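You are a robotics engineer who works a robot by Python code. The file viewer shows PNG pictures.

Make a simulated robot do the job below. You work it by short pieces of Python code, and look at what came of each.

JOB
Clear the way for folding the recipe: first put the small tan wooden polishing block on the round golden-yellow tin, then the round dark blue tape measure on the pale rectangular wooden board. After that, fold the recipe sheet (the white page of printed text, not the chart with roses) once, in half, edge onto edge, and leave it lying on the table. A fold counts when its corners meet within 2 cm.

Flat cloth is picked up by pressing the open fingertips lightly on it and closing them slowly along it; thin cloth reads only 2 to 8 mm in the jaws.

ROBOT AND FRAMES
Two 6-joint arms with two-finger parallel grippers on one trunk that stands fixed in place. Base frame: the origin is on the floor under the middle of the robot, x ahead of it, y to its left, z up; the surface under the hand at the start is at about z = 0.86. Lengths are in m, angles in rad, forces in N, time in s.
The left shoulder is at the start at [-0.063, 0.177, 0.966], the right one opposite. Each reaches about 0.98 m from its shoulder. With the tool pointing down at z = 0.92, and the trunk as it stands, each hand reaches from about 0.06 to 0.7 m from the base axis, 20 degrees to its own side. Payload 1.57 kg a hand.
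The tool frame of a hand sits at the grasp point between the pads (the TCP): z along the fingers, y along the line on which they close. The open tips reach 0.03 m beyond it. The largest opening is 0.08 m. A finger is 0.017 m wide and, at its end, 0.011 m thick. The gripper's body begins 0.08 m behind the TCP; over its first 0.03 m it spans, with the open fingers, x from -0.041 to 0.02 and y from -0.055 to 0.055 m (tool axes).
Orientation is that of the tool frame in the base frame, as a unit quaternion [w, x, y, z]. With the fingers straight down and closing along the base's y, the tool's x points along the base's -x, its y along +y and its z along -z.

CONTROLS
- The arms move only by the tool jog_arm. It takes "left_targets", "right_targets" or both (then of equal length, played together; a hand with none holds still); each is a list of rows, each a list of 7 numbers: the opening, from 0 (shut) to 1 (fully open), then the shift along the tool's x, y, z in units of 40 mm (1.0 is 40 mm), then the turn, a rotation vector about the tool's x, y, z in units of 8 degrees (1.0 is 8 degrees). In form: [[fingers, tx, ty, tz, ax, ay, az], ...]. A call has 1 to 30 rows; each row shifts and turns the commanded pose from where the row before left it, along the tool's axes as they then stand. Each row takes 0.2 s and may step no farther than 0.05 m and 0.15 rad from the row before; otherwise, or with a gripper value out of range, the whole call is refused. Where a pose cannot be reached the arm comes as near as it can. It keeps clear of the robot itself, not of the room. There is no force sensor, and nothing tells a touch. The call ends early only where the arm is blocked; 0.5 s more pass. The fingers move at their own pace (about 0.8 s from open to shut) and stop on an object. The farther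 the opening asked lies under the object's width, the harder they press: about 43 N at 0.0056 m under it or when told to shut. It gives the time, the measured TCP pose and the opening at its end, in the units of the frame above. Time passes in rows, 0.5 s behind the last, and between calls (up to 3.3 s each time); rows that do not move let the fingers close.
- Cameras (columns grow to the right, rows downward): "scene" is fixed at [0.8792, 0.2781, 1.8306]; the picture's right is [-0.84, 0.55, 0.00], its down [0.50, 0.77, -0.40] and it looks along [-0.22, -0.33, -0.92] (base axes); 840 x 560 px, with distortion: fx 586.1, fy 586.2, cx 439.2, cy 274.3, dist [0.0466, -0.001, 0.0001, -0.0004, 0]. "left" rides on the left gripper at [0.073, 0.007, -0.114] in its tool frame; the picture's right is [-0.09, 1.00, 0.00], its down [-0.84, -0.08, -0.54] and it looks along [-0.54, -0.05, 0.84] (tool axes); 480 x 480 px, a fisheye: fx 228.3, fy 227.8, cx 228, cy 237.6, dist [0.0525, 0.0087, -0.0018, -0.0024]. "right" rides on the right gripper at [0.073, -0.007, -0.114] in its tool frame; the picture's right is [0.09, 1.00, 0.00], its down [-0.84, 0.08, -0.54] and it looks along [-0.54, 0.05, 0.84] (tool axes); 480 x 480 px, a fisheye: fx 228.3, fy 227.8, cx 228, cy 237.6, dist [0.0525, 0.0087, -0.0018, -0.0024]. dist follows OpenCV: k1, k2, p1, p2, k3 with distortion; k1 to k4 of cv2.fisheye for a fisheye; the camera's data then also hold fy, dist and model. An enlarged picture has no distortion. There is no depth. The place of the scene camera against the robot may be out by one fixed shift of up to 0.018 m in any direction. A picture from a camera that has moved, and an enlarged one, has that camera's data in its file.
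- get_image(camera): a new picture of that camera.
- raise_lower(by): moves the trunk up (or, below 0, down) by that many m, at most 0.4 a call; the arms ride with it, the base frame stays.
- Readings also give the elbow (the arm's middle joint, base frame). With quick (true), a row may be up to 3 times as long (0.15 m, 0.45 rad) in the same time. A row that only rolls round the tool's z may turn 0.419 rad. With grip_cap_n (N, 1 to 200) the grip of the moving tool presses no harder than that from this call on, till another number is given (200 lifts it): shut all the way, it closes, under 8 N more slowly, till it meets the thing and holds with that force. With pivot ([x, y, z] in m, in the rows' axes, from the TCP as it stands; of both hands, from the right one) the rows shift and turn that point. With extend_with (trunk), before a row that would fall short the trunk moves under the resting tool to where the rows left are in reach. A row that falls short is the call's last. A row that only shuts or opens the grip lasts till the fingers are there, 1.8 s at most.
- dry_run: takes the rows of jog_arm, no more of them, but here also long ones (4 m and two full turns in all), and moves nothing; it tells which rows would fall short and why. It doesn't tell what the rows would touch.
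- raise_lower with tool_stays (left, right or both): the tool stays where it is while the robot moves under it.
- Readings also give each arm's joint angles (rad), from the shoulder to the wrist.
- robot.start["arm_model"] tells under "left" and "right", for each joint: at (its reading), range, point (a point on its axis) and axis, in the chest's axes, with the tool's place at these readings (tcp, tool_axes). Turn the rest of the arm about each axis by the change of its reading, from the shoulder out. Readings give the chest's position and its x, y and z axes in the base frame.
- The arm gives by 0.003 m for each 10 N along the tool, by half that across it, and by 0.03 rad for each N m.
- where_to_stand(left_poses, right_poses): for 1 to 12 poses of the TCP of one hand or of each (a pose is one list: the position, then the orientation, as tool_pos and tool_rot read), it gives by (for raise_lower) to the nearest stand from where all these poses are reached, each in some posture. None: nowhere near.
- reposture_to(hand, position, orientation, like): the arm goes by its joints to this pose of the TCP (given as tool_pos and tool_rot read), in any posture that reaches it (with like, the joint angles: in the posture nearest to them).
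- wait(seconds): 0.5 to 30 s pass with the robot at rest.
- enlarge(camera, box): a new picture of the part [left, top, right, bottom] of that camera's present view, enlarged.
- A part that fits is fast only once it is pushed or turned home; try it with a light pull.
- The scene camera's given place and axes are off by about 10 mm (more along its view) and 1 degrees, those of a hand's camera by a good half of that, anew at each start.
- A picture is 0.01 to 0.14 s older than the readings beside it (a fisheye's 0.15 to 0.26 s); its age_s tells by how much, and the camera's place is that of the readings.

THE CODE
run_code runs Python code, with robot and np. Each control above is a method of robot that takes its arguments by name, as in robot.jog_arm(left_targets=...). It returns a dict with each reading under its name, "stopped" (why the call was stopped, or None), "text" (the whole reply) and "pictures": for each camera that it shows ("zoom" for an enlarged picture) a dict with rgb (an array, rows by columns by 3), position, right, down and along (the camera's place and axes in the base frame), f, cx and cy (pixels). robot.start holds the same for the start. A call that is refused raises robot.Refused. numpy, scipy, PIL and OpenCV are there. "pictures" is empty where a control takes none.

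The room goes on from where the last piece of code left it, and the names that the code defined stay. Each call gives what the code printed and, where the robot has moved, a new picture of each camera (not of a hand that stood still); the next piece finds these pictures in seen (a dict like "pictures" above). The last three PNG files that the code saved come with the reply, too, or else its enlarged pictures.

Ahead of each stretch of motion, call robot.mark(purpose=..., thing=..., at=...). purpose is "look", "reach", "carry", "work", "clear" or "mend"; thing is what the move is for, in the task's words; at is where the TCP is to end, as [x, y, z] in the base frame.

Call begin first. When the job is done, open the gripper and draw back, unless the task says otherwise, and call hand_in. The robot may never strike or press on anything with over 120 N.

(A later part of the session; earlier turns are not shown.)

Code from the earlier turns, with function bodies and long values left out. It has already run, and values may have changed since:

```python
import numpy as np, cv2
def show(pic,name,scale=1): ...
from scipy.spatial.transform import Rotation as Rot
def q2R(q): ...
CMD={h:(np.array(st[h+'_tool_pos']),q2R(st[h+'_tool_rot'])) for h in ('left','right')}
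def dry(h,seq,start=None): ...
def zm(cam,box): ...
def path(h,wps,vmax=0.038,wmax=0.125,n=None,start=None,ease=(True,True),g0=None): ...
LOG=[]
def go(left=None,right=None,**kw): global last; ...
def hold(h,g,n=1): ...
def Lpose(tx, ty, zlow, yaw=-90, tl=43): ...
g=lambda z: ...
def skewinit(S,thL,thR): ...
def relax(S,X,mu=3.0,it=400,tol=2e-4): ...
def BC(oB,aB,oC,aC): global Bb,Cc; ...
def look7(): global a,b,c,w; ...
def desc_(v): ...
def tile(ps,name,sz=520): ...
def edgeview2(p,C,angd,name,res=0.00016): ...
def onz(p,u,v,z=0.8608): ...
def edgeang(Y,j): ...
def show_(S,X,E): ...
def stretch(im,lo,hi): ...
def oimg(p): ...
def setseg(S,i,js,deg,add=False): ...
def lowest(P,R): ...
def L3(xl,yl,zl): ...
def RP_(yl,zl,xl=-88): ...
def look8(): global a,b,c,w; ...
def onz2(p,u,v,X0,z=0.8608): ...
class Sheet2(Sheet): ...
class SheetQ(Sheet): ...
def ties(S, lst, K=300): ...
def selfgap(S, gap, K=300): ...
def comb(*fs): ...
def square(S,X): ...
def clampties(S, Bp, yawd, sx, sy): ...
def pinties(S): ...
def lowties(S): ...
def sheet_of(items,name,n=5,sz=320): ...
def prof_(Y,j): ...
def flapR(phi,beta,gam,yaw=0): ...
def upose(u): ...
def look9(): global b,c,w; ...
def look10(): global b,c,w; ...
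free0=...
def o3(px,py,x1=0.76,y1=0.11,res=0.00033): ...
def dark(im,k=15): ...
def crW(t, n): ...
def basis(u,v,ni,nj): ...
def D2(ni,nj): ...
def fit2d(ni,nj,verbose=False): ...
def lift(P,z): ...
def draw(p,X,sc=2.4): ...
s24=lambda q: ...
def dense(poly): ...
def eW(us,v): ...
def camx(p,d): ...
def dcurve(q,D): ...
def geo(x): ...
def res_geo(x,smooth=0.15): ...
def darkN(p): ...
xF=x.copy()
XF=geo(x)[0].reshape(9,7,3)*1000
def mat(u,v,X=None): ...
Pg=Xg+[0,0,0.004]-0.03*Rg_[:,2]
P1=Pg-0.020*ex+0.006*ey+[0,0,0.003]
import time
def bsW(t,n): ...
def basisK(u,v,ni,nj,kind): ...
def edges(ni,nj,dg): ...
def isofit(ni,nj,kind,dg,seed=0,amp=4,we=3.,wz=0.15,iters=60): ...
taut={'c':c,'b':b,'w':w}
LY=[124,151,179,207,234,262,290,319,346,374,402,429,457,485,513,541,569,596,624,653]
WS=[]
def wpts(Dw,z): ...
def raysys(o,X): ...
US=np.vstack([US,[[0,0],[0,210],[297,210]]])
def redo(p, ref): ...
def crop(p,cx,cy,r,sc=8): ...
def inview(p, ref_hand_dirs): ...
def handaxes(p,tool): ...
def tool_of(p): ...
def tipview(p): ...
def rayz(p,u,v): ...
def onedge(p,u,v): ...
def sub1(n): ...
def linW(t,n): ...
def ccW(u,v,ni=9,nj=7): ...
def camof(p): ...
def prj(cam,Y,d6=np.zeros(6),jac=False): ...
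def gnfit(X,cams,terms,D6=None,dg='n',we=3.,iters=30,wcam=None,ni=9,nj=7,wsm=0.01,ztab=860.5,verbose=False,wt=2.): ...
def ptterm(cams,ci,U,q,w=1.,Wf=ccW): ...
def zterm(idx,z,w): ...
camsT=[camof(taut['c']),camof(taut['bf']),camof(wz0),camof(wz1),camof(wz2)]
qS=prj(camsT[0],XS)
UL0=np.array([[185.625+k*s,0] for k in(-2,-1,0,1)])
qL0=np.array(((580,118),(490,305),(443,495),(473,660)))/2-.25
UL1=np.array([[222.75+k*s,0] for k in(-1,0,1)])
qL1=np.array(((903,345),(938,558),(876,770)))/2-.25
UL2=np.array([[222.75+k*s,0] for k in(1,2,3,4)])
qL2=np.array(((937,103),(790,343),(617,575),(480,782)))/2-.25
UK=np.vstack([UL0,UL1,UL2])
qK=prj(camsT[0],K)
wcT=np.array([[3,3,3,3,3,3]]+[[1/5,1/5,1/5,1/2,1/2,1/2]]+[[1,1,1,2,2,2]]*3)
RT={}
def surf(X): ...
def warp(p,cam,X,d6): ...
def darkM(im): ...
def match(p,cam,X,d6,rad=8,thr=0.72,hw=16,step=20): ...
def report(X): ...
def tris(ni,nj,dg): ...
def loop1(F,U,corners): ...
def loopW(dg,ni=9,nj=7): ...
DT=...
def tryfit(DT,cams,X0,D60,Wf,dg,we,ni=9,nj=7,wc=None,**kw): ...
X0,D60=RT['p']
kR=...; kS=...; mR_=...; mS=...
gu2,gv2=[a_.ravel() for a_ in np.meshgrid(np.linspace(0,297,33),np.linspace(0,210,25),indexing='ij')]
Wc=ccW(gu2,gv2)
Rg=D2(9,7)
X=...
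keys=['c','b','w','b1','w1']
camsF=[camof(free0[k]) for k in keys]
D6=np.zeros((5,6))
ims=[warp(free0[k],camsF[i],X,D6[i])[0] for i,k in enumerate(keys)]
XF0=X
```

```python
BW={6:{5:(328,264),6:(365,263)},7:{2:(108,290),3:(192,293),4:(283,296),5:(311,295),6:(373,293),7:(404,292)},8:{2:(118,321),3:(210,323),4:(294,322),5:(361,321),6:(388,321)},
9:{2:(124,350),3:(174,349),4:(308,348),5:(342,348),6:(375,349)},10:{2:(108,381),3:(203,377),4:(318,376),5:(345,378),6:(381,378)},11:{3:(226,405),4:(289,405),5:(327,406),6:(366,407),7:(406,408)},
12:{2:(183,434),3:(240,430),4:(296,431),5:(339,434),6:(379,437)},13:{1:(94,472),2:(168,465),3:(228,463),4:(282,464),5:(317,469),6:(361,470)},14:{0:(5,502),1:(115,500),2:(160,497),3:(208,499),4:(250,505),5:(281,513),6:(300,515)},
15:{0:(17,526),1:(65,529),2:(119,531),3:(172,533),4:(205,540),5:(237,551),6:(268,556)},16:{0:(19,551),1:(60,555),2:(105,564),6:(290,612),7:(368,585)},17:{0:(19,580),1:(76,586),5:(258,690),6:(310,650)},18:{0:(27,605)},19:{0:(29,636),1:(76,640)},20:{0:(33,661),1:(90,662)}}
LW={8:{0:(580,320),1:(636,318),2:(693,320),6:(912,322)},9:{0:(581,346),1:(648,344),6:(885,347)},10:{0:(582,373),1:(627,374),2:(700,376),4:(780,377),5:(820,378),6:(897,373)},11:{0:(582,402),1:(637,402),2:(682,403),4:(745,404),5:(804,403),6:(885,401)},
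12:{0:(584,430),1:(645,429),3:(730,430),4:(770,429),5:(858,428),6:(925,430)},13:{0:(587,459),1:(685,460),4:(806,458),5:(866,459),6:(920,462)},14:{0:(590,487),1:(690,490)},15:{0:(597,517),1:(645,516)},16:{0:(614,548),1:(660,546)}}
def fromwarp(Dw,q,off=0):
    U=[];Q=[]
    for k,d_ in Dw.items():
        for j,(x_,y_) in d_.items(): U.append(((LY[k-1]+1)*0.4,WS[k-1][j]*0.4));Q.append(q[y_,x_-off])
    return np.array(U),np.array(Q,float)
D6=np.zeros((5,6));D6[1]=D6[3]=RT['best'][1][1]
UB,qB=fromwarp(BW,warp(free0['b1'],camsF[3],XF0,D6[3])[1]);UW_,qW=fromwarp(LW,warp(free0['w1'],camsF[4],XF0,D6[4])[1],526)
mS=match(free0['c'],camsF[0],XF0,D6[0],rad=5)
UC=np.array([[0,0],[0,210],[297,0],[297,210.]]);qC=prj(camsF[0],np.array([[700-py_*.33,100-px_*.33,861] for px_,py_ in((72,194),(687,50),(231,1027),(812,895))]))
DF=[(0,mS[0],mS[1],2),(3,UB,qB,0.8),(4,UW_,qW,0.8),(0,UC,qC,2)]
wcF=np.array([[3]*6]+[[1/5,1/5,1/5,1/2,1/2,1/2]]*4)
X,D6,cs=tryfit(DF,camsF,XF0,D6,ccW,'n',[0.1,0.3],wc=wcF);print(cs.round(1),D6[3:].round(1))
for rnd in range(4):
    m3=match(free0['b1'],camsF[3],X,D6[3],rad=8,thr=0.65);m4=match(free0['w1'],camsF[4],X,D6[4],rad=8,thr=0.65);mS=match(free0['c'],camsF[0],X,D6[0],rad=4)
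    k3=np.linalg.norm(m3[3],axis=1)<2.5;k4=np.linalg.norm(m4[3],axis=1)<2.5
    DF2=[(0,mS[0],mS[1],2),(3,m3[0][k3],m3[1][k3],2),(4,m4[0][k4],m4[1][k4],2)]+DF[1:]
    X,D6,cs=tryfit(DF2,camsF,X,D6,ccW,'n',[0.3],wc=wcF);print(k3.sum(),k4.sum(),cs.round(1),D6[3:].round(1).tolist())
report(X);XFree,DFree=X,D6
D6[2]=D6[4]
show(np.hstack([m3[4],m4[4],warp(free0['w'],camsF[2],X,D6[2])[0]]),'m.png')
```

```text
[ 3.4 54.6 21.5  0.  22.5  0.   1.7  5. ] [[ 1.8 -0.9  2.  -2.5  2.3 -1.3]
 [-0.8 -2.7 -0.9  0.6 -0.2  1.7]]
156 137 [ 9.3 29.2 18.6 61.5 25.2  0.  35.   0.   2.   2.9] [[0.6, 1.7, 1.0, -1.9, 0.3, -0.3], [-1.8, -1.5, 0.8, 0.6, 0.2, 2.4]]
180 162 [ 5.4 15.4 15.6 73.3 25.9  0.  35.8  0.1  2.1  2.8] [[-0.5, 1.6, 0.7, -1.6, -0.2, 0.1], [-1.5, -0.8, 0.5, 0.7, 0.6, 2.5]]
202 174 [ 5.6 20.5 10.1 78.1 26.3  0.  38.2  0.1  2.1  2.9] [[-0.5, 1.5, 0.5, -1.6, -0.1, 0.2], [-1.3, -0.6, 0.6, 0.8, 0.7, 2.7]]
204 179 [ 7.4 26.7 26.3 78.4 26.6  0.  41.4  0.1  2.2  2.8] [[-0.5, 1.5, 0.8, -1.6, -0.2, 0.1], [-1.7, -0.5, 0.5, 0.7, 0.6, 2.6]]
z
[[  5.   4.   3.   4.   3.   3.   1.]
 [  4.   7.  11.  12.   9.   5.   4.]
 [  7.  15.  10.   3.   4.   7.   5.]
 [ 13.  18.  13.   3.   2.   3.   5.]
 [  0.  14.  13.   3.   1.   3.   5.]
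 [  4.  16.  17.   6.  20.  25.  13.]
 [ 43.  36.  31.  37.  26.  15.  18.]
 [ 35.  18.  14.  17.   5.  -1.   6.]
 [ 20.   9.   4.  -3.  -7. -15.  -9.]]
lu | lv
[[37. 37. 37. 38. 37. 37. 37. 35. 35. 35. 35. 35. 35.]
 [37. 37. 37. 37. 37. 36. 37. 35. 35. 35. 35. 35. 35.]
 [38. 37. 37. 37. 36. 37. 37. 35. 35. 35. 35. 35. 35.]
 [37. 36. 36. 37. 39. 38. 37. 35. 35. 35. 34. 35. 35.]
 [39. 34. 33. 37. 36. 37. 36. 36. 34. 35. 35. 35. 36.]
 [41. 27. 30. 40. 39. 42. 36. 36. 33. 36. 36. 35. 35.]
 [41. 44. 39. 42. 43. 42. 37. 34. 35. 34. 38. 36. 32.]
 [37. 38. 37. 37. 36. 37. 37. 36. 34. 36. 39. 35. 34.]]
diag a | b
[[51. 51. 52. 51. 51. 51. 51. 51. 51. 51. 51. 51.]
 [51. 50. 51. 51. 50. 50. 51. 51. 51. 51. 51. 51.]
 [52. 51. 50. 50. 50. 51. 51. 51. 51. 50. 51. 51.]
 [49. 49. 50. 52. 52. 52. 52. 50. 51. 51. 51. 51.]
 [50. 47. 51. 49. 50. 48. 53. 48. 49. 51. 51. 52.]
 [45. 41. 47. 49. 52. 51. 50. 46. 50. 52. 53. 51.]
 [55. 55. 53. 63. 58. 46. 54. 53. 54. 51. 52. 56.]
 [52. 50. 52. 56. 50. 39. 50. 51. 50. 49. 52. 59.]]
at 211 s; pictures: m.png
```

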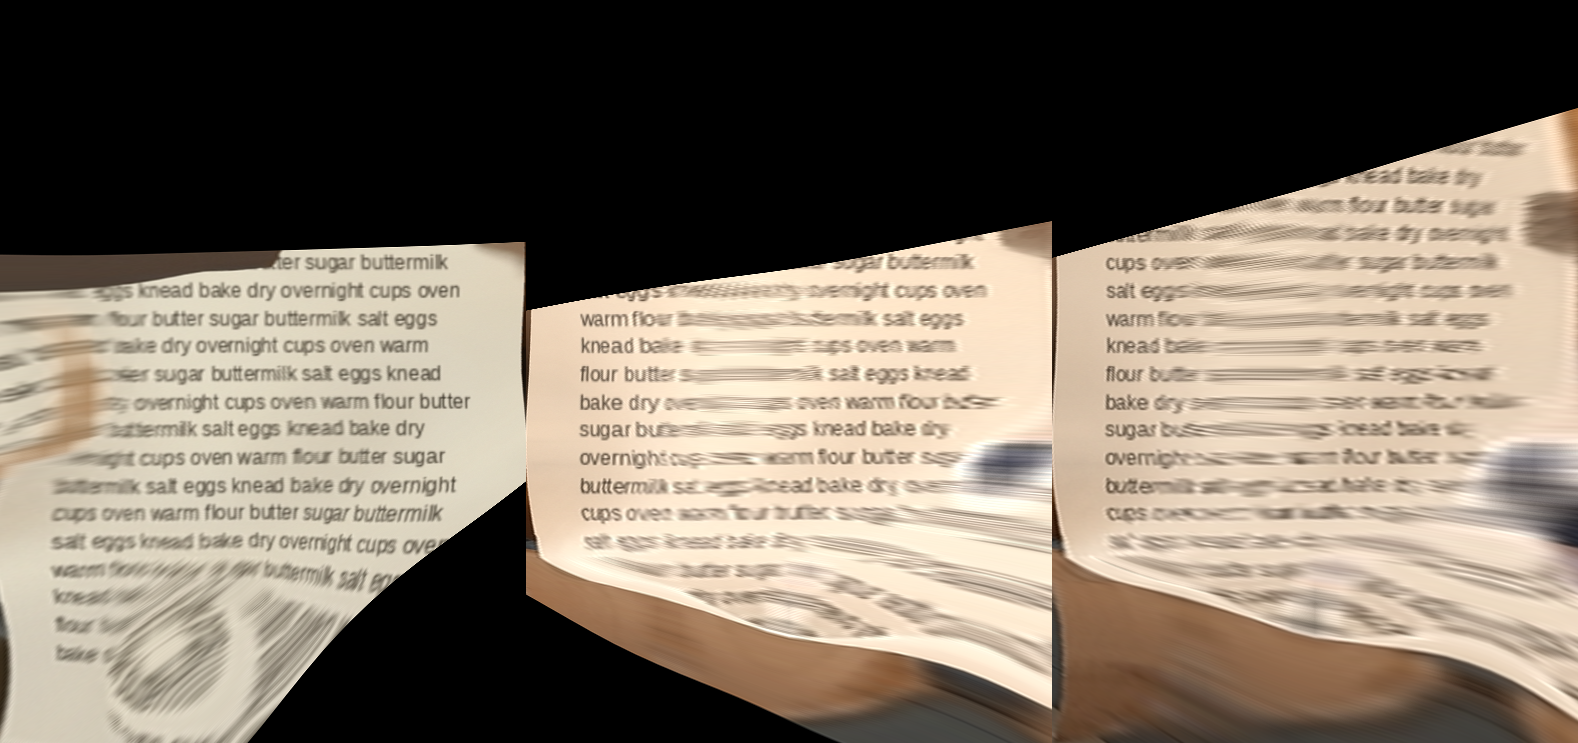

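```python
def mlsops(dg,ni=9,nj=7):
    E,L0,U=edges(ni,nj,dg);n=ni*nj;Gm=np.zeros((n,2,n))
    for v in range(n):
        nb=np.r_[E[E[:,0]==v,1],E[E[:,1]==v,0]];dx=U[nb]-U[v];w_=np.linalg.solve(dx.T@dx,dx.T)
        Gm[v][:,nb]=w_;Gm[v][:,v]=-w_.sum(1)
    return Gm
def cauchy(X,Gm): F=np.einsum('vkn,nd->vkd',Gm,X);return np.einsum('vkd,vld->vkl',F,F)
np.set_printoptions(linewidth=220,suppress=True,precision=0)
for nm,X in (('taut',RT['best'][0]),('free',XFree)):
    for dg in 'abn':
        C=cauchy(X,mlsops(dg));print(nm,dg,'   tr-2 (%)   |   det-1 (%)  | Cuu-1')
        print(np.hstack([(np.trace(C,axis1=1,axis2=2)-2).reshape(9,7)*100,(np.linalg.det(C)-1).reshape(9,7)*100,(C[:,0,0]-1).reshape(9,7)*100]))
np.set_printoptions(precision=4)
```

```text
taut a    tr-2 (%)   |   det-1 (%)  | Cuu-1
[[ -8.   0.   2.   2.  -2.  -0.  -0.  -8.   0.   2.   2.  -2.  -1.  -0.  -5.   2.   4.   4.   2.   1.   1.]
 [  1.  -4.  -6.  -9.  -5.   0.   3.   1.  -4.  -6.  -9.  -5.   0.   3.   1.  -1.  -4.  -7.  -3.   0.   0.]
 [ -4.  -5.  -7.  -5.   0.  -1.   2.  -4.  -5.  -7.  -5.   0.  -1.   2.  -4.  -4.  -6.  -0.   2.  -1.  -0.]
 [  6. -14.  -3.  -4.  -2.  -1.  -1.   6. -14.  -3.  -4.  -2.  -1.  -1.   8. -10.  -3.  -3.   0.  -0.   1.]
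 [ -4. -16. -11.  -2.  -3. -14.  12. -12. -16. -11.  -2.  -3. -13.  11.  -8. -10.  -8.  -2.  -1.  -7.  -3.]
 [-39. -44. -27. -18. -23. -33. -22. -50. -45. -27. -17. -24. -31. -21. -54. -42. -25. -12. -17. -22.  -9.]
 [ 13. -44. -37. -26.  -3.   9. -11.  -4. -42. -35. -26.  -4.   7. -13. -32. -37. -31. -23.   2.  17.  -4.]
 [  7.   6.  -2. -26. -63. -51.  -6.   6.   5.  -2. -27. -62. -48.  -8.  -3.   1.  -0. -23. -59. -45. -14.]
 [-14.  -9.   5.  13.  -9. -23. -12. -13.  -9.   5.   8. -12. -22. -11.  -3.  -5.   8.  28.  -8. -10.  -6.]]
taut b    tr-2 (%)   |   det-1 (%)  | Cuu-1
[[-10.  -4.   0.   2.   0.  -0.   0.  -9.  -4.   0.   1.  -0.  -0.   0.  -8.  -2.   1.   4.   4.   1.   1.]
 [ -4.   3.  -2. -10.  -6.  -1.   4.  -4.   3.  -2. -10.  -6.  -1.   4.   1.   3.  -0.  -7.  -4.  -1.  -0.]
 [  3.  -8.  -4.  -3.  -2.  -2.   1.   3.  -8.  -4.  -3.  -2.  -2.   1.  -2.  -6.  -2.   1.  -0.  -3.  -1.]
 [ 11. -12.  -8.  -4.  -3.  -0.   1.  10. -12.  -8.  -4.  -3.  -0.   0.   3.  -9.  -6.  -2.  -1.   0.   2.]
 [ -6. -21. -12.  -3.  -1.  -4. -11. -12. -21. -11.  -3.  -1.  -4. -11.  -8. -15.  -9.  -5.   0.  -2.  -9.]
 [-25. -43. -34.  -7. -21. -32. -13. -41. -44. -33.  -7. -21. -31. -14. -48. -43. -32.  -7. -12. -22.  -6.]
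 [-25. -32. -26. -19.   6.  13.   9. -38. -32. -24. -19.   6.  12.   7. -44. -27. -16. -12.   6.  19.  17.]
 [ 25.  -4. -13.  -5. -28. -41. -24.  26.  -4. -13.  -6. -28. -40. -26.   8.  -1. -11.  -9. -23. -37. -31.]
 [ -8.  -2.  11. -15.  -7. -19.  -2.  -8.  -2.  11. -17.  -7. -19.  -2.  -3.   4.  12.   1.  -4.  -7.  -1.]]
taut n    tr-2 (%)   |   det-1 (%)  | Cuu-1
[[-10.  -1.   1.   4.  -2.  -1.  -0.  -9.  -1.   1.   4.  -2.  -1.  -0.  -8.   1.   2.   6.   2.   1.   1.]
 [ -3.   1.  -2. -10.  -4.   1.   1.  -3.   1.  -2. -10.  -4.   1.   1.   1.   2.  -2.  -8.  -3.   0.  -0.]
 [  8.  -6.  -5.  -3.   1.  -1.   2.   7.  -6.  -5.  -4.   1.  -1.   2.  -3.  -5.  -5.   1.   2.  -2.  -1.]
 [ 12. -12.  -3.  -5.  -2.  -2.   4.  12. -12.  -3.  -5.  -2.  -2.   4.  13. -12.  -3.  -3.   1.  -0.   2.]
 [ -5. -24. -12.  -0.   2.  -4.  -2. -11. -24. -12.  -1.   2.  -4.  -3.  -6. -17.  -8.  -3.   2.  -4.  -3.]
 [-40. -37. -27.  -4. -20. -39.   4. -49. -41. -28.  -4. -20. -37.   4. -53. -45. -30.  -3. -14. -28.  -3.]
 [-19. -41. -34. -26.   8.  23.  -2. -34. -38. -31. -25.   8.  21.  -7. -40. -31. -23. -20.   2.  29.   4.]
 [ 15.   8.  -2.   1. -42. -44. -15.  16.   7.  -2.   0. -44. -44. -16.   4.   2.  -6.  -6. -45. -44. -21.]
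 [-14.  -3.   8.  -3.  -1. -12.  -2. -13.  -3.   8.  -8.  -2. -13.  -2.  -3.   4.  11.  15.  -6.   3.  -1.]]
free a    tr-2 (%)   |   det-1 (%)  | Cuu-1
[[ -1.  -1.   1.  -1.  -2.  -2.  -1.  -1.  -1.   1.  -1.  -2.  -2.  -1.  -0.   0.   2.   1.  -1.  -1.  -1.]
 [ -1.  -3.  -4.  -4.  -4.  -3.  -1.  -1.  -3.  -4.  -4.  -4.  -3.  -1.  -0.  -1.  -2.  -3.  -2.  -2.  -1.]
 [  3.  -3.  -4.  -5.  -5.  -5.  -2.   3.  -3.  -4.  -5.  -5.  -5.  -2.   1.  -0.  -2.  -3.  -3.  -3.  -2.]
 [ -6.  -7.  -4.  -3.  -2.  -1.  -2.  -6.  -7.  -4.  -3.  -2.  -1.  -2.  -5.  -4.  -2.  -0.   0.  -1.  -1.]
 [  8. -19. -14. -10.  -9.  -7.   5.   7. -18. -13.  -9.  -9.  -7.   5.  -2. -13. -10.  -5.  -8.  -6.  -3.]
 [-22. -41. -34. -15.  -6. -14. -11. -24. -39. -32. -15.  -6. -13. -11. -27. -35. -27.  -9.  -2.  -7.  -8.]
 [ -8. -51. -40. -22.  -4.   7. -14. -19. -50. -38. -23.  -4.   5. -14. -35. -45. -36. -26.  -5.  16.  -1.]
 [  7.  10.   8.  17.  25.   6.   0.   7.  10.   8.  17.  25.   3.  -6.   7.  15.   9.  10.  13.  14.   6.]
 [ -4.   0.  -2.  -2.   7.   5.  -6.  -5.   0.  -2.  -3.   6.   2. -20.   0.   4.  -1.  -5.   0.  12.   1.]]
free b    tr-2 (%)   |   det-1 (%)  | Cuu-1
[[ -0.  -1.  -1.   0.  -1.  -3.  -1.  -0.  -1.  -1.   0.  -1.  -3.  -1.   0.   0.   0.   1.   1.  -1.  -1.]
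 [ -2.  -1.  -2.  -4.  -4.  -4.  -2.  -2.  -1.  -2.  -4.  -4.  -4.  -2.  -0.  -0.  -1.  -3.  -2.  -2.  -2.]
 [  1.  -2.  -2.  -4.  -7.  -5.  -2.   1.  -2.  -2.  -4.  -6.  -5.  -2.   1.  -0.  -1.  -2.  -4.  -4.  -1.]
 [ -3.  -8.  -7.  -7.  -2.   1.   1.  -3.  -8.  -7.  -7.  -2.   1.   1.  -4.  -5.  -4.  -3.  -0.   2.   1.]
 [  5. -13. -17.  -3.  -6.  -7.  -0.   5. -13. -17.  -3.  -6.  -7.  -1.  -0.  -7. -12.  -2.  -5.  -7.  -7.]
 [  2. -49. -37. -19.  -5.  -6. -14.  -5. -46. -36. -18.  -5.  -6. -13. -25. -41. -34. -12.  -2.  -2.  -3.]
 [-37. -39. -32. -20.  21.  13. -11. -40. -38. -31. -20.  21.  11. -14. -38. -34. -28. -18.  13.  18.  -2.]
 [ 13.   9.   5.  25.  23.  -1.  -1.  13.   8.   5.  25.  23.  -3. -12.  14.  14.   8.  14.  13.   8.   0.]
 [ -3.  -0.  -3.   2.   3.   5.  -5.  -3.  -0.  -3.   1.   3.  -2. -19.   0.   5.  -3.  -6.   1.  14.   1.]]
free n    tr-2 (%)   |   det-1 (%)  | Cuu-1
[[ -0.  -1.  -0.   1.  -1.  -2.  -1.  -0.  -1.  -1.   1.  -1.  -2.  -1.   0.   0.   1.   2.  -0.  -1.  -1.]
 [ -1.  -1.  -2.  -4.  -4.  -4.  -2.  -1.  -1.  -2.  -4.  -4.  -4.  -2.  -0.  -0.  -1.  -3.  -2.  -2.  -1.]
 [  2.  -2.  -1.  -4.  -6.  -6.  -1.   2.  -2.  -1.  -4.  -6.  -5.  -1.   2.   0.  -1.  -2.  -3.  -4.  -1.]
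 [ -2.  -7.  -6.  -6.  -2.   0.   0.  -2.  -7.  -6.  -6.  -2.   0.   0.  -4.  -5.  -3.  -2.   0.   1.   0.]
 [  7. -18. -18.   1.  -7.  -6.  -1.   6. -17. -18.   1.  -7.  -6.  -2.   2. -12. -13.   0.  -7.  -6.  -4.]
 [-14. -47. -37. -15.  -2.  -9.  -3. -15. -46. -35. -15.  -3.  -9.  -4. -20. -43. -32.  -7.  -2.  -4.  -6.]
 [-38. -42. -35. -23.  18.  19. -21. -40. -41. -34. -23.  17.  17. -21. -34. -40. -31. -24.   7.  27.  -7.]
 [ 12.  13.   4.  27.  26.   5.  -8.  12.  12.   4.  27.  27.   2. -17.   9.  19.   5.  15.  13.  13.   1.]
 [ -4.  -1.   0.   5.  -2.  -9.  -5.  -5.  -2.   0.   4.  -2. -13. -19.   0.   3.   0.   1.  -4.  -0.   1.]]
at 211 s; pictures: none, as the robot has not moved
```

```python
def prefilt(al,mode,reps=1):
    id_=np.arange(63).reshape(9,7);P=np.eye(63)
    for i in range(9):
        for j in range(7):
            inter=0<i<8 and 0<j<6
            if inter:
                nb={'4':[(1,0),(-1,0),(0,1),(0,-1)],'a':[(1,0),(-1,0),(0,1),(0,-1),(1,1),(-1,-1)],'b':[(1,0),(-1,0),(0,1),(0,-1),(1,-1),(-1,1)],'u':[(1,0),(-1,0)],'v':[(0,1),(0,-1)]}[mode]
                P[id_[i,j],id_[i,j]]=1-al
                for di,dj in nb: P[id_[i,j],id_[i+di,j+dj]]+=al/len(nb)
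    return np.linalg.matrix_power(P,reps)
rs=np.random.RandomState(0);t0=time.time()
X0,D60=RT['best']
for mode,al in (('4',0),('4',-0.15),('4',0.15),('4',0.3),('4',0.45),('u',0.2),('v',0.2),('a',0.3),('b',0.3)):
    P=prefilt(al,mode);Wf=lambda u,v:ccW(u,v)@P;out=[]
    for dg in 'nab':
        best=None
        for s_ in range(3):
            Xi=X0.copy();Xi[:,2]+=rs.randn(63)*(0 if s_==0 else 5)
            X,D6,cs=tryfit(DT,camsT,Xi,D60,Wf,dg,[0.5,2.],wc=wcT,iters=15)
            if best is None or cs.sum()<best[2].sum(): best=(X,D6,cs)
        out.append('%s: %.0f (txt %.0f,%.0f edge %.0f)'%(dg,best[2].sum(),best[2][0],best[2][1],best[2][7]));RT[mode,al,dg]=best
    print(mode,al,out)
print(time.time()-t0)
```

```text
4 0 ['n: 840 (txt 152,234 edge 396)', 'a: 1816 (txt 274,409 edge 990)', 'b: 1135 (txt 180,204 edge 649)']
4 -0.15 ['n: 816 (txt 131,206 edge 421)', 'a: 1828 (txt 235,344 edge 1094)', 'b: 1083 (txt 153,165 edge 663)']
4 0.15 ['n: 896 (txt 181,275 edge 380)', 'a: 1811 (txt 296,472 edge 905)', 'b: 1207 (txt 223,285 edge 597)']
4 0.3 ['n: 997 (txt 230,340 edge 366)', 'a: 1836 (txt 327,540 edge 830)', 'b: 1307 (txt 270,367 edge 562)']
4 0.45 ['n: 1128 (txt 313,463 edge 284)', 'a: 1924 (txt 376,629 edge 773)', 'b: 1472 (txt 329,473 edge 551)']
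u 0.2 ['n: 943 (txt 243,323 edge 318)', 'a: 1710 (txt 303,499 edge 781)', 'b: 1210 (txt 260,341 edge 506)']
v 0.2 ['n: 900 (txt 167,283 edge 385)', 'a: 1943 (txt 305,485 edge 994)', 'b: 1262 (txt 206,263 edge 685)']
a 0.3 ['n: 1009 (txt 259,376 edge 313)', 'a: 1818 (txt 327,561 edge 789)', 'b: 1336 (txt 282,388 edge 552)']
b 0.3 ['n: 1006 (txt 262,349 edge 332)', 'a: 1838 (txt 334,539 edge 830)', 'b: 1309 (txt 280,359 edge 557)']
10.000778436660767
at 211 s; pictures: none, as the robot has not moved
```

```python
for r in LOG[-7:]:
    print(round(r['clock'],1),np.round(r['left_tool_pos'],4),np.round(r['left_tool_rot'],4),round(r['left_width'],4),'|',np.round(r['right_tool_pos'],4),np.round(r['right_tool_rot'],4))
for h in ('left','right'):
    r=LOG[-1];print(h,((np.array(r[h+'_tool_pos'])-CMD[h][0])*1000).round(1),(Rot.from_matrix(q2R(r[h+'_tool_rot'])@CMD[h][1].T).as_rotvec()*1000).round(1))
print(Pg,P1)
print(LOG[-1]['text'])
for nm,X in (('taut',RT['best'][0]),('free',XFree)):
    Y=X.reshape(9,7,3);np.set_printoptions(linewidth=220,suppress=True,precision=0);print(nm);print(np.hstack([np.linalg.norm(Y[2:]-Y[:-2],axis=2),np.linalg.norm(Y[:,2:]-Y[:,:-2],axis=2)[1:8]]));print(np.hstack([Y[...,0],Y[...,1]]))
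np.set_printoptions(precision=4)
```

```text
193.4 [0.6261 0.0811 0.8982] [-0.077 -0.165  0.822 -0.54 ] 0.0017 | [ 0.6015 -0.1535  0.8899] [-0.241  0.699 -0.614 -0.276]
197.7 [0.4947 0.059  0.9892] [ 0.543  0.474  0.526 -0.452] 0.0017 | [ 0.6015 -0.1536  0.8899] [-0.241  0.699 -0.614 -0.276]
201.0 [0.3967 0.0417 0.8996] [ 0.546  0.814  0.157 -0.118] 0.0017 | [ 0.6014 -0.1533  0.8883] [-0.241  0.699 -0.613 -0.278]
202.1 [0.3955 0.0424 0.9004] [ 0.543  0.816  0.156 -0.124] 0.036 | [ 0.6017 -0.1537  0.888 ] [-0.241  0.7   -0.613 -0.277]
204.2 [0.3906 0.0753 0.9039] [ 0.543  0.816  0.156 -0.124] 0.0396 | [ 0.602  -0.1548  0.901 ] [-0.24   0.7   -0.614 -0.276]
208.5 [0.3932 0.006  0.8849] [ 0.554  0.807  0.188 -0.079] 0.0035 | [ 0.525  -0.0121  0.8911] [-0.161  0.757 -0.599 -0.205]
211.0 [0.3742 0.0072 0.8877] [ 0.551  0.809  0.19  -0.078] 0.0028 | [ 0.5239 -0.0118  0.8905] [-0.159  0.757 -0.599 -0.208]
left [2.6 0.9 1.3] [-0.9 -7.3  8.7]
right [-1.   2.   1.5] [3.9 9.6 4.7]
[0.3925 0.005  0.8834] [0.3716 0.0063 0.8864]
clock: 211.0
left_tool_pos: [0.3742, 0.0072, 0.8877]
left_tool_rot: [0.551, 0.809, 0.19, -0.078]
left_width: 0.0028
left_joint angles: [0.08, 0.358, 0.0, 2.484, 1.199, 1.503, -2.916]
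left_elbow: [0.1029, 0.1857, 1.2653]
right_tool_pos: [0.5239, -0.0118, 0.8905]
right_tool_rot: [-0.159, 0.757, -0.599, -0.208]
right_width: 0.0002
right_joint angles: [-0.096, 0.564, 0.0, 1.819, 0.508, 1.51, -1.765]
right_elbow: [0.1669, -0.1583, 1.2231]
left joints allow a turn about the tool's z of: [0.0, -5.934]
trunk travel left (down, up): [-0.25, 0.078]
chest position: [-0.0934, -0.0007, 0.9708]
chest axes: [[0.9871, 0.0, -0.1599], [0.0, 1.0, 0.0], [0.1599, 0.0, 0.9871]]
taut
[[75. 75. 74. 71. 73. 74. 74. 69. 70. 69. 70. 70.]
 [73. 72. 72. 75. 75. 73. 74. 70. 70. 68. 70. 71.]
 [79. 69. 73. 73. 74. 74. 75. 70. 70. 69. 69. 70.]
 [72. 68. 71. 73. 75. 73. 73. 67. 68. 71. 70. 70.]
 [51. 55. 62. 73. 69. 63. 73. 73. 71. 70. 68. 66.]
 [58. 62. 65. 66. 75. 84. 76. 67. 66. 68. 72. 68.]
 [76. 75. 72. 72. 55. 56. 66. 72. 71. 72. 71. 70.]]
[[ 630.  637.  643.  649.  655.  661.  666.   71.   37.    3.  -32.  -65.  -99. -133.]
 [ 595.  601.  607.  613.  620.  625.  631.   64.   31.   -3.  -37.  -71. -105. -140.]
 [ 557.  564.  571.  579.  583.  588.  594.   58.   24.   -9.  -43.  -76. -110. -145.]
 [ 523.  529.  538.  543.  549.  553.  557.   53.   19.  -15.  -50.  -84. -118. -151.]
 [ 485.  496.  500.  507.  511.  517.  520.   38.   11.  -20.  -56.  -91. -125. -158.]
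 [ 452.  463.  467.  471.  476.  483.  486.   45.    9.  -26.  -61.  -93. -125. -157.]
 [ 437.  442.  439.  438.  442.  454.  449.   32.    6.  -25.  -60.  -92. -126. -160.]
 [ 397.  401.  402.  406.  408.  405.  411.   41.   10.  -23.  -59.  -95. -130. -163.]
 [ 362.  368.  367.  368.  389.  406.  392.   33.    1.  -31.  -64.  -90. -121. -152.]]
free
[[74. 74. 74. 73. 74. 73. 74. 70. 70. 70. 69. 69.]
 [75. 74. 74. 74. 73. 73. 74. 69. 70. 69. 69. 69.]
 [73. 72. 73. 74. 74. 74. 74. 69. 69. 69. 69. 70.]
 [75. 70. 69. 74. 72. 72. 73. 68. 68. 70. 70. 70.]
 [66. 56. 61. 72. 74. 73. 72. 68. 68. 67. 70. 68.]
 [60. 58. 62. 65. 77. 84. 71. 69. 69. 70. 74. 67.]
 [77. 81. 76. 80. 79. 79. 75. 68. 70. 74. 75. 67.]]
[[ 637.  645.  653.  660.  668.  676.  684.   77.   43.    9.  -25.  -59.  -93. -127.]
 [ 601.  609.  617.  625.  632.  640.  648.   68.   34.    1.  -33.  -67. -101. -135.]
 [ 565.  574.  581.  589.  596.  604.  612.   60.   26.   -7.  -41.  -75. -108. -142.]
 [ 529.  538.  545.  553.  561.  569.  575.   51.   17.  -16.  -49.  -82. -116. -150.]
 [ 495.  503.  510.  517.  524.  532.  539.   42.   10.  -23.  -56.  -91. -125. -159.]
 [ 457.  470.  478.  481.  493.  501.  504.   33.    2.  -31.  -65.  -96. -129. -163.]
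 [ 445.  452.  452.  454.  456.  461.  469.   35.    2.  -32.  -66. -102. -136. -168.]
 [ 405.  412.  417.  417.  419.  423.  434.   30.   -0.  -34.  -70. -107. -142. -173.]
 [ 371.  375.  381.  386.  384.  388.  400.   29.   -3.  -37.  -72. -107. -141. -173.]]
at 211 s; pictures: none, as the robot has not moved
```

```python
U97=edges(9,7,'n')[2];WK=ccW(U97[:,0],U97[:,1])
for nm,X in (('taut',RT['best'][0]),('free',XFree)):
    Xs=WK@X;print(nm);report(Xs);Y=Xs.reshape(9,7,3);np.set_printoptions(linewidth=220,suppress=True,precision=0);print('skip u');print(np.linalg.norm(Y[2:]-Y[:-2],axis=2))
np.set_printoptions(precision=4)
```

```text
taut
z
[[ 1.  2.  5.  8. 12. 14. 14.]
 [ 2.  8. 13. 16. 19. 19. 21.]
 [ 4. 11. 11.  8. 13. 19. 23.]
 [11.  6.  3.  2.  4. 10. 20.]
 [23. 10.  2.  1.  4. 10. 16.]
 [20. 10.  5.  7. 14. 15.  6.]
 [38. 18. 11. 13.  7.  3.  2.]
 [33. 15.  3. -2. -3. -1.  8.]
 [35. 26. 14.  8. 18. 27. 34.]]
lu | lv
[[36. 37. 37. 37. 37. 37. 37. 35. 35. 35. 34. 34. 35.]
 [38. 37. 36. 37. 37. 37. 37. 35. 35. 35. 35. 35. 35.]
 [36. 36. 36. 37. 37. 37. 37. 35. 35. 35. 34. 35. 35.]
 [40. 35. 36. 37. 37. 37. 37. 34. 35. 35. 35. 35. 35.]
 [31. 32. 34. 36. 36. 34. 36. 34. 34. 35. 35. 35. 34.]
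 [29. 27. 30. 33. 35. 36. 37. 35. 35. 35. 34. 33. 33.]
 [35. 36. 36. 36. 35. 37. 36. 36. 33. 34. 34. 34. 33.]
 [36. 37. 37. 35. 30. 31. 35. 36. 35. 35. 34. 34. 34.]]
diag a | b
[[50. 51. 51. 50. 51. 52. 50. 51. 51. 51. 50. 50.]
 [51. 50. 50. 50. 51. 51. 51. 51. 51. 51. 50. 51.]
 [49. 49. 50. 51. 51. 51. 50. 50. 50. 50. 51. 51.]
 [48. 49. 50. 51. 51. 51. 53. 50. 51. 50. 50. 50.]
 [42. 46. 49. 49. 47. 46. 52. 48. 49. 50. 51. 49.]
 [39. 43. 46. 44. 45. 50. 49. 46. 48. 50. 52. 48.]
 [48. 49. 49. 47. 47. 50. 53. 49. 51. 51. 52. 49.]
 [49. 51. 49. 41. 42. 47. 51. 50. 50. 51. 48. 46.]]
skip u
[[74. 74. 73. 72. 73. 74. 74.]
 [74. 72. 72. 73. 74. 73. 74.]
 [76. 70. 72. 73. 73. 73. 74.]
 [69. 67. 70. 72. 73. 71. 73.]
 [55. 58. 64. 69. 69. 68. 73.]
 [58. 62. 65. 67. 69. 72. 72.]
 [71. 72. 71. 67. 56. 54. 65.]]
free
z
[[  5.   4.   3.   4.   3.   2.   1.]
 [  4.   7.   9.   9.   7.   5.   4.]
 [  8.  12.  10.   6.   5.   6.   5.]
 [ 10.  15.  12.   5.   2.   4.   5.]
 [  3.  13.  13.   5.   4.   6.   7.]
 [  9.  17.  17.  13.  17.  18.  13.]
 [ 36.  30.  27.  27.  22.  16.  16.]
 [ 34.  21.  16.  15.   7.   2.   6.]
 [ 20.  10.   4.  -3.  -8. -13.  -9.]]
lu | lv
[[37. 37. 37. 37. 37. 37. 37. 35. 35. 35. 35. 35. 35.]
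 [37. 37. 37. 37. 37. 37. 37. 35. 35. 35. 35. 35. 35.]
 [37. 37. 37. 37. 37. 37. 37. 35. 35. 35. 35. 35. 35.]
 [37. 36. 36. 37. 37. 37. 37. 35. 34. 35. 34. 35. 35.]
 [35. 33. 33. 35. 36. 36. 36. 35. 34. 35. 35. 35. 35.]
 [33. 27. 30. 34. 36. 38. 36. 35. 34. 34. 34. 34. 34.]
 [35. 37. 36. 37. 40. 40. 37. 34. 34. 34. 36. 35. 33.]
 [38. 38. 38. 38. 37. 38. 37. 35. 34. 35. 37. 35. 33.]]
diag a | b
[[51. 51. 51. 51. 51. 51. 51. 51. 51. 51. 51. 51.]
 [51. 50. 50. 50. 50. 50. 51. 51. 51. 51. 51. 51.]
 [51. 50. 50. 50. 50. 51. 51. 50. 51. 50. 51. 51.]
 [49. 49. 50. 50. 51. 51. 51. 49. 50. 51. 51. 50.]
 [47. 47. 48. 48. 49. 48. 49. 47. 49. 50. 51. 51.]
 [41. 42. 46. 48. 50. 49. 48. 46. 47. 50. 51. 51.]
 [47. 50. 51. 55. 54. 47. 50. 50. 50. 50. 52. 54.]
 [52. 51. 52. 55. 50. 42. 50. 51. 51. 50. 52. 57.]]
skip u
[[74. 74. 74. 73. 73. 73. 74.]
 [74. 74. 74. 73. 73. 73. 74.]
 [73. 72. 73. 73. 73. 73. 74.]
 [70. 68. 69. 72. 72. 72. 73.]
 [63. 59. 62. 69. 72. 72. 72.]
 [60. 59. 62. 66. 74. 78. 71.]
 [71. 75. 74. 75. 77. 78. 74.]]
at 211 s; pictures: none, as the robot has not moved
```

```python
X,D6=RT['best']
Wf=lambda u,v:ccW(u,v,15,9)
X15,D15,cs=tryfit(DT,camsT,X,D6,Wf,'n',[0.01],15,9,wc=wcT,wsm=0.02);print(cs.round(1))
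us=np.arange(90,275,5.);np.set_printoptions(linewidth=250,suppress=True,precision=0)
print(us)
for v in (0,25,35,50,70,90,105):
    for nm,Wf_,XX in (('9',ccW,X),('15',Wf,X15)):
        sp_=np.linalg.norm((Wf_(us+3,us*0+v)-Wf_(us-3,us*0+v))@XX,axis=1)/6;print(v,nm,(sp_-1)*100)
    print('   z',(Wf(us,us*0+v)@X15)[:,2]-860)
print('free')
for v in (0,25,35,50,70,90,105):
    sp_=np.linalg.norm((ccW(us+3,us*0+v)-ccW(us-3,us*0+v))@XFree,axis=1)/6;print(v,(sp_-1)*100)
np.set_printoptions(precision=4)
im=np.full((743,526*2,3),255,np.uint8);im[:,:526]=mS[4];im[:,526:]=mR_[4]
for k_,(ci,U,q,w_) in enumerate(DT[:2]):
    for u_1,v_1 in U: cv2.circle(im,(int(v_1/0.4)+526*k_,int(u_1/0.4)),2,(255,0,0),-1)
show(im,'m.png',1.4)
```

```text
[ 5.2 10.1  0.5  0.1  0.   0.3  0.   0.1  0.   3.4  7.2]
[ 90.  95. 100. 105. 110. 115. 120. 125. 130. 135. 140. 145. 150. 155. 160. 165. 170. 175. 180. 185. 190. 195. 200. 205. 210. 215. 220. 225. 230. 235. 240. 245. 250. 255. 260. 265. 270.]
0 9 [ -4.  -3.  -2.   2.   4.  11.  12.  13.  11.   9.   4.   1.  -4.  -5.  -9. -10. -18. -21. -29. -31. -27. -23. -18. -17. -16. -21. -22. -20. -16.  -5.  -3.   4.   4.   5.   2.  -0.  -2.]
0 15 [ -2.  -2.  -3.  -5.  -6.  -3.   2.  11.  21.  25.  23.  15.   2.  -8. -15. -19. -23. -26. -30. -32. -29. -20. -14. -12. -16. -22. -25. -24. -18.  -7.   2.   7.   6.   2.  -3.  -7.  -8.]
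   z [ 7.  8.  8.  9. 10. 12. 13. 15. 17. 19. 20. 22. 22. 22. 22. 21. 20. 19. 19. 19. 20. 23. 26. 29. 32. 35. 37. 38. 39. 39. 38. 37. 35. 34. 33. 33. 32.]
25 9 [ -4.  -4.  -5.  -5.  -4.  -3.  -2.  -1.  -2.  -2.  -4.  -5.  -7.  -8. -11. -12. -17. -19. -24. -27. -29. -29. -29. -28. -28. -25. -24. -15. -11.  -2.  -1.   3.   3.   2.   0.  -1.  -2.]
25 15 [ -3.  -4.  -4.  -5.  -5.  -5.  -4.  -3.  -2.  -2.  -3.  -5.  -7.  -9. -10. -13. -15. -19. -23. -26. -29. -29. -29. -28. -27. -25. -21. -17. -11.  -5.   0.   3.   3.   1.  -1.  -1.  -2.]
   z [ 8.  8.  7.  7.  7.  8.  9.  9. 11. 12. 12. 13. 14. 14. 13. 13. 13. 13. 13. 13. 14. 15. 17. 19. 20. 22. 23. 23. 23. 23. 22. 22. 21. 21. 21. 21. 21.]
35 9 [ -3.  -4.  -4.  -5.  -5.  -5.  -5.  -4.  -4.  -4.  -5.  -6.  -8.  -8. -11. -12. -16. -18. -22. -25. -28. -29. -29. -28. -28. -24. -23. -13. -10.  -2.  -1.   3.   2.   2.  -0.  -1.  -1.]
35 15 [ -3.  -3.  -4.  -5.  -5.  -5.  -5.  -5.  -5.  -5.  -6.  -7.  -7.  -8. -10. -12. -14. -18. -21. -24. -27. -29. -30. -29. -27. -24. -20. -15. -10.  -4.  -0.   2.   2.   1.  -0.  -0.  -0.]
   z [ 9.  8.  7.  6.  6.  6.  7.  7.  8.  9.  9. 10. 10. 10. 10. 10. 10. 10. 10. 11. 11. 13. 14. 15. 16. 17. 18. 18. 18. 18. 17. 17. 16. 16. 16. 16. 17.]
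50 9 [ -2.  -3.  -3.  -4.  -4.  -4.  -4.  -4.  -4.  -4.  -5.  -5.  -7.  -7. -10. -11. -14. -15. -19. -21. -24. -25. -26. -25. -25. -22. -20. -11.  -8.  -2.  -1.   1.   1.   0.  -1.  -2.  -1.]
50 15 [ -2.  -2.  -3.  -3.  -4.  -4.  -4.  -4.  -4.  -4.  -4.  -5.  -6.  -8. -10. -12. -14. -16. -19. -21. -24. -26. -26. -26. -24. -21. -18. -14.  -9.  -4.  -1.   1.   1.   0.  -0.  -0.  -0.]
   z [ 9.  8.  7.  5.  5.  4.  4.  4.  4.  5.  5.  5.  6.  6.  6.  6.  6.  7.  7.  8.  8.  9. 10. 11. 12. 13. 13. 13. 13. 12. 11. 10. 10.  9. 10. 10. 11.]
70 9 [ -2.  -2.  -2.  -3.  -3.  -2.  -2.  -2.  -2.  -2.  -3.  -3.  -5.  -5.  -8.  -8. -11. -12. -14. -15. -17. -18. -19. -19. -19. -17. -16. -10.  -7.  -2.  -2.  -0.  -1.  -2.  -3.  -3.  -2.]
70 15 [ -2.  -2.  -2.  -2.  -3.  -3.  -3.  -3.  -3.  -3.  -3.  -4.  -5.  -6.  -7.  -9. -11. -12. -14. -15. -17. -18. -18. -19. -18. -17. -15. -12.  -8.  -4.  -1.   0.  -1.  -2.  -3.  -4.  -4.]
   z [ 8.  6.  5.  4.  3.  3.  2.  2.  2.  2.  2.  2.  2.  3.  3.  3.  4.  4.  5.  6.  6.  8.  9. 10. 10. 11. 11. 11. 10.  9.  8.  6.  5.  4.  4.  4.  4.]
90 9 [ -2.  -2.  -2.  -2.  -2.  -2.  -1.  -1.  -1.  -2.  -2.  -2.  -3.  -3.  -5.  -5.  -6.  -7.  -8.  -9.  -9. -10. -11. -12. -13. -14. -13.  -8.  -6.  -1.  -0.   1.  -1.  -3.  -5.  -5.  -3.]
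90 15 [ -1.  -2.  -2.  -2.  -2.  -2.  -2.  -2.  -2.  -2.  -2.  -2.  -3.  -3.  -4.  -5.  -6.  -7.  -8.  -9.  -9. -10. -11. -12. -14. -14. -13. -11.  -7.  -2.   1.   2.  -0.  -4.  -6.  -8.  -9.]
   z [ 6.  5.  4.  3.  2.  2.  1.  1.  1.  1.  1.  1.  1.  2.  2.  2.  3.  4.  5.  6.  7.  8. 10. 11. 12. 12. 12. 12. 10.  9.  7.  5.  3.  1.  0. -0.  0.]
105 9 [ -1.  -1.  -1.  -1.  -1.  -1.  -1.  -1.  -2.  -2.  -2.  -2.  -2.  -2.  -3.  -3.  -3.  -4.  -5.  -5.  -6.  -7.  -8. -10. -11. -12. -12.  -6.  -4.   1.   1.   0.  -2.  -5.  -8.  -9.  -8.]
105 15 [ -1.  -1.  -1.  -2.  -2.  -2.  -2.  -1.  -1.  -1.  -1.  -1.  -1.  -2.  -2.  -3.  -4.  -4.  -5.  -5.  -6.  -7.  -8. -10. -12. -13. -12.  -9.  -5.  -1.   2.   2.  -1.  -6. -10. -12. -14.]
   z [ 5.  4.  3.  3.  2.  2.  1.  1.  1.  1.  1.  1.  1.  2.  2.  3.  4.  5.  6.  7.  9. 10. 11. 12. 13. 13. 13. 12. 10.  8.  6.  4.  1. -0. -1. -2. -2.]
free
0 [  0.  -1.  -1.  -2.  -2.  -2.  -2.  -1.  -1.  -0.   0.   0.   1.   2.  -1.  -2.  -6.  -8. -10. -11.  -9.  -7.  -6.  -8.  -9. -15. -17. -18. -16.  -8.  -6.   1.   3.   5.   4.   3.   2.]
25 [ -0.  -1.  -1.  -2.  -2.  -3.  -3.  -3.  -3.  -4.  -4.  -4.  -4.  -4.  -7.  -8. -12. -14. -18. -20. -22. -23. -23. -25. -26. -27. -27. -19. -15.  -4.  -2.   5.   7.   9.   7.   5.   4.]
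35 [ -0.  -1.  -1.  -2.  -2.  -3.  -3.  -4.  -4.  -4.  -5.  -5.  -5.  -6.  -8.  -9. -13. -15. -19. -21. -24. -25. -26. -27. -28. -28. -27. -18. -14.  -3.  -0.   6.   7.   9.   7.   5.   4.]
50 [ -1.  -1.  -1.  -2.  -2.  -3.  -3.  -3.  -4.  -5.  -5.  -6.  -7.  -7.  -9. -10. -14. -15. -19. -21. -23. -24. -25. -26. -27. -25. -24. -16. -12.  -3.  -1.   5.   6.   7.   6.   5.   3.]
70 [ -1.  -1.  -1.  -1.  -2.  -2.  -2.  -3.  -3.  -4.  -5.  -5.  -6.  -7.  -9.  -9. -12. -13. -15. -16. -18. -19. -19. -20. -21. -21. -20. -14. -12.  -4.  -2.   3.   4.   5.   4.   3.   2.]
90 [ -1.  -1.  -1.  -1.  -1.  -1.  -1.  -2.  -2.  -2.  -3.  -3.  -3.  -4.  -5.  -6.  -8.  -8. -10. -10. -10. -11. -11. -13. -14. -16. -16. -12. -10.  -3.  -1.   4.   5.   6.   5.   3.   2.]
105 [ -1.  -1.  -1.  -1.  -1.  -1.  -1.  -1.  -1.  -1.  -1.  -2.  -2.  -2.  -3.  -4.  -5.  -5.  -6.  -6.  -5.  -5.  -6.  -8.  -9. -12. -12. -10.  -8.  -1.   1.   6.   6.   8.   6.   4.   3.]
at 211 s; pictures: m.png
```

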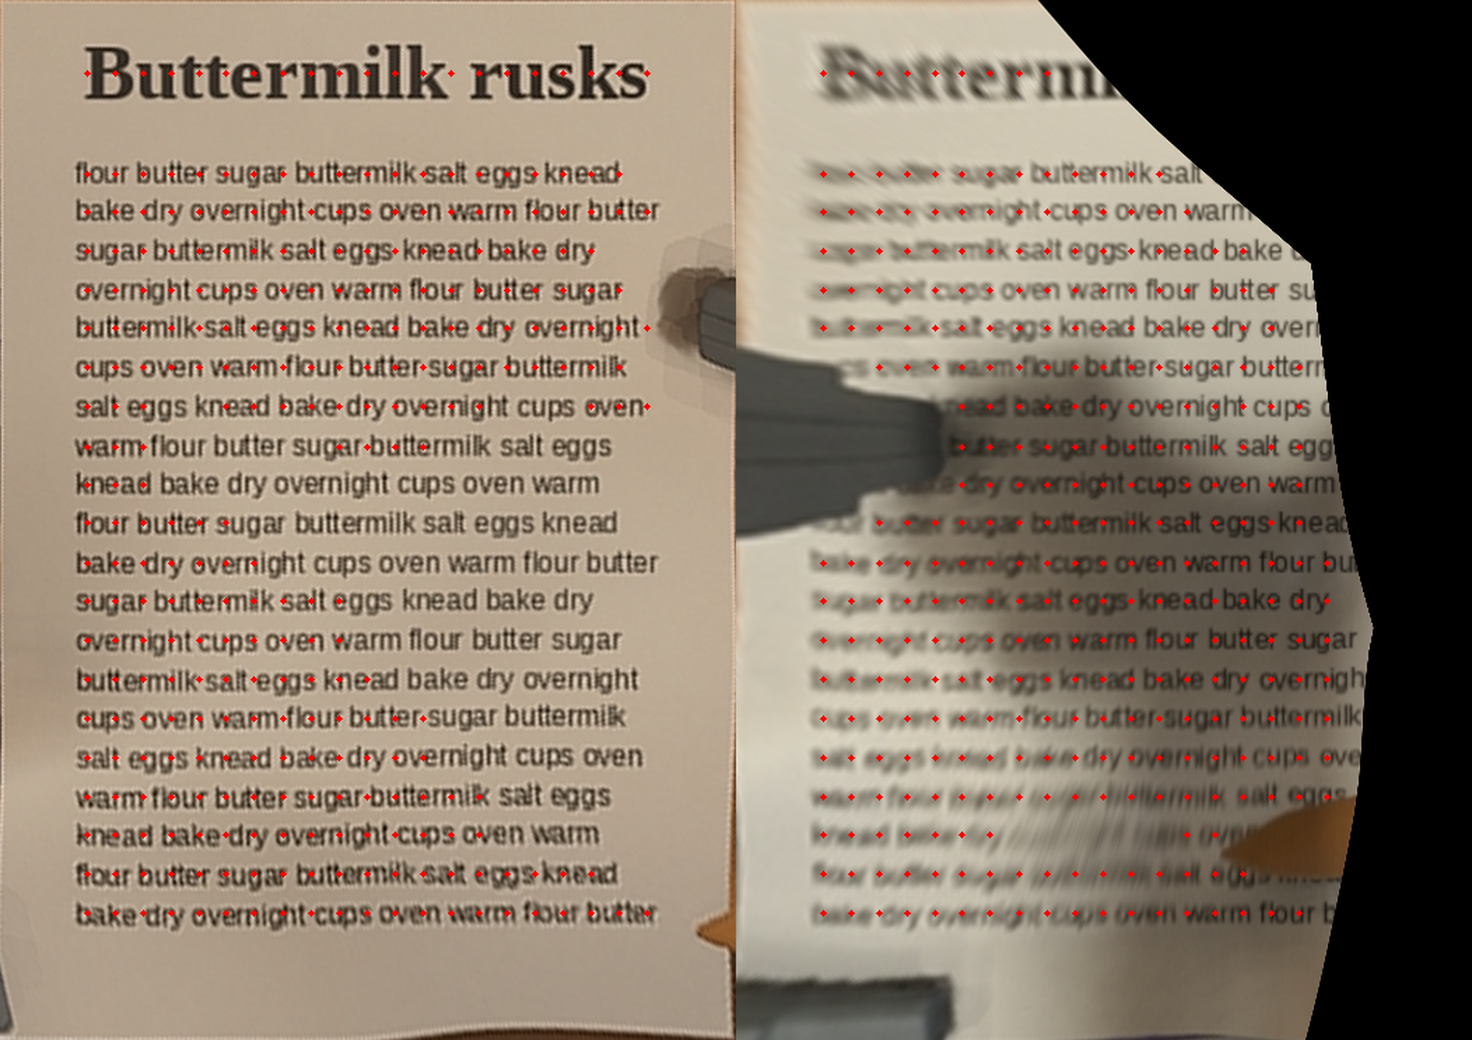

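```python
def measure(X,D6=None,pics=None,rounds=4,we=0.15,verbose=True):
    pics=pics or [zm('scene',[400,150,640,380]),zm('right',[60,30,440,410])];cams=[camof(p) for p in pics]
    D6=np.array([np.zeros(6),RT['best'][1][1]]) if D6 is None else D6;wc=np.array([[3]*6,[1/2,1/2,1/2,1,1,1]]);D0=D6.copy()
    for rnd in range(rounds):
        rad=(13,10,6,4,4,4)[rnd];M=[match(p,cams[i],X,D6[i],rad=rad,thr=0.7) for i,p in enumerate(pics)];DD=[]
        for i,m in enumerate(M):
            k=np.linalg.norm(m[3]-np.median(m[3],axis=0),axis=1)<(5,3,1.5,1,1,1)[rnd];DD.append((i,m[0][k],m[1][k],2 if rnd>1 else 0.7))
        X,D6,cs=tryfit(DD,cams,X,D6,ccW,'n',[we],wc=np.array([[3]*6,[1/5,1/5,1/5,1/2,1/2,1/2]]))
        if verbose: print([len(d_[1]) for d_ in DD],cs.round(1))
    return X,D6,pics,M
def takeup(X):
    us=np.linspace(140,260,61);return {v:round(float(np.linalg.norm(np.diff(ccW(us,us*0+v)@X,axis=0),axis=1).sum()-120),1) for v in (25,50,70,105,140)}
print(takeup(RT['best'][0]),takeup(XFree))
tipL=CMD['left'][0]+0.02*CMD['left'][1][:,2]
dpull=np.array([-np.cos(np.radians(3)),-np.sin(np.radians(3)),0])
Rg2=flapR(160,-24,0,-7);P2=tipL+0.006*dpull-0.02*Rg2[:,2]
pR2=Lpose(0.5231,-0.0063,0.8545,103.15,30)
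sR=path('right',[(*pR2,0)],n=3);sL=hold('left',0,3)+path('left',[(P2,Rg2,0)],n=6)
print(dry('left',sL)['text'],lowest(P2,Rg2))
robot.mark(purpose='mend',thing='recipe sheet',at=P2.tolist())
r=go(left=sL,right=sR)
for h in ('left','right'): print(h,((np.array(r[h+'_tool_pos'])-CMD[h][0])*1000).round(1),(Rot.from_matrix(q2R(r[h+'_tool_rot'])@CMD[h][1].T).as_rotvec()*1000).round(1))
look10()
```

```text
{25: -17.1, 50: -14.9, 70: -11.6, 105: -5.6, 140: -5.3} {25: -13.9, 50: -14.7, 70: -12.5, 105: -4.3, 140: 0.9}
every row is in reach 0.8629619952052081
left [0.3723 0.0081 0.8863] err mm [ 4.4  2.1 -0.1] rot deg [-0.18 -0.54  0.84] w 0.0031
right [ 0.5213 -0.0126  0.8909] err mm [-3.5  1.1  6.2] rot deg [0.45 0.83 0.26] w 0.0002
stopped: None clock 213.0 chest [-0.0937, -0.0006, 0.9708]
left [ 4.4  2.1 -0.1] [-3.2 -9.3 14.7]
right [-3.5  1.1  6.2] [ 7.8 14.6  4.5]
at 213 s; pictures: scene, left, s.png, b.png, w.png
```

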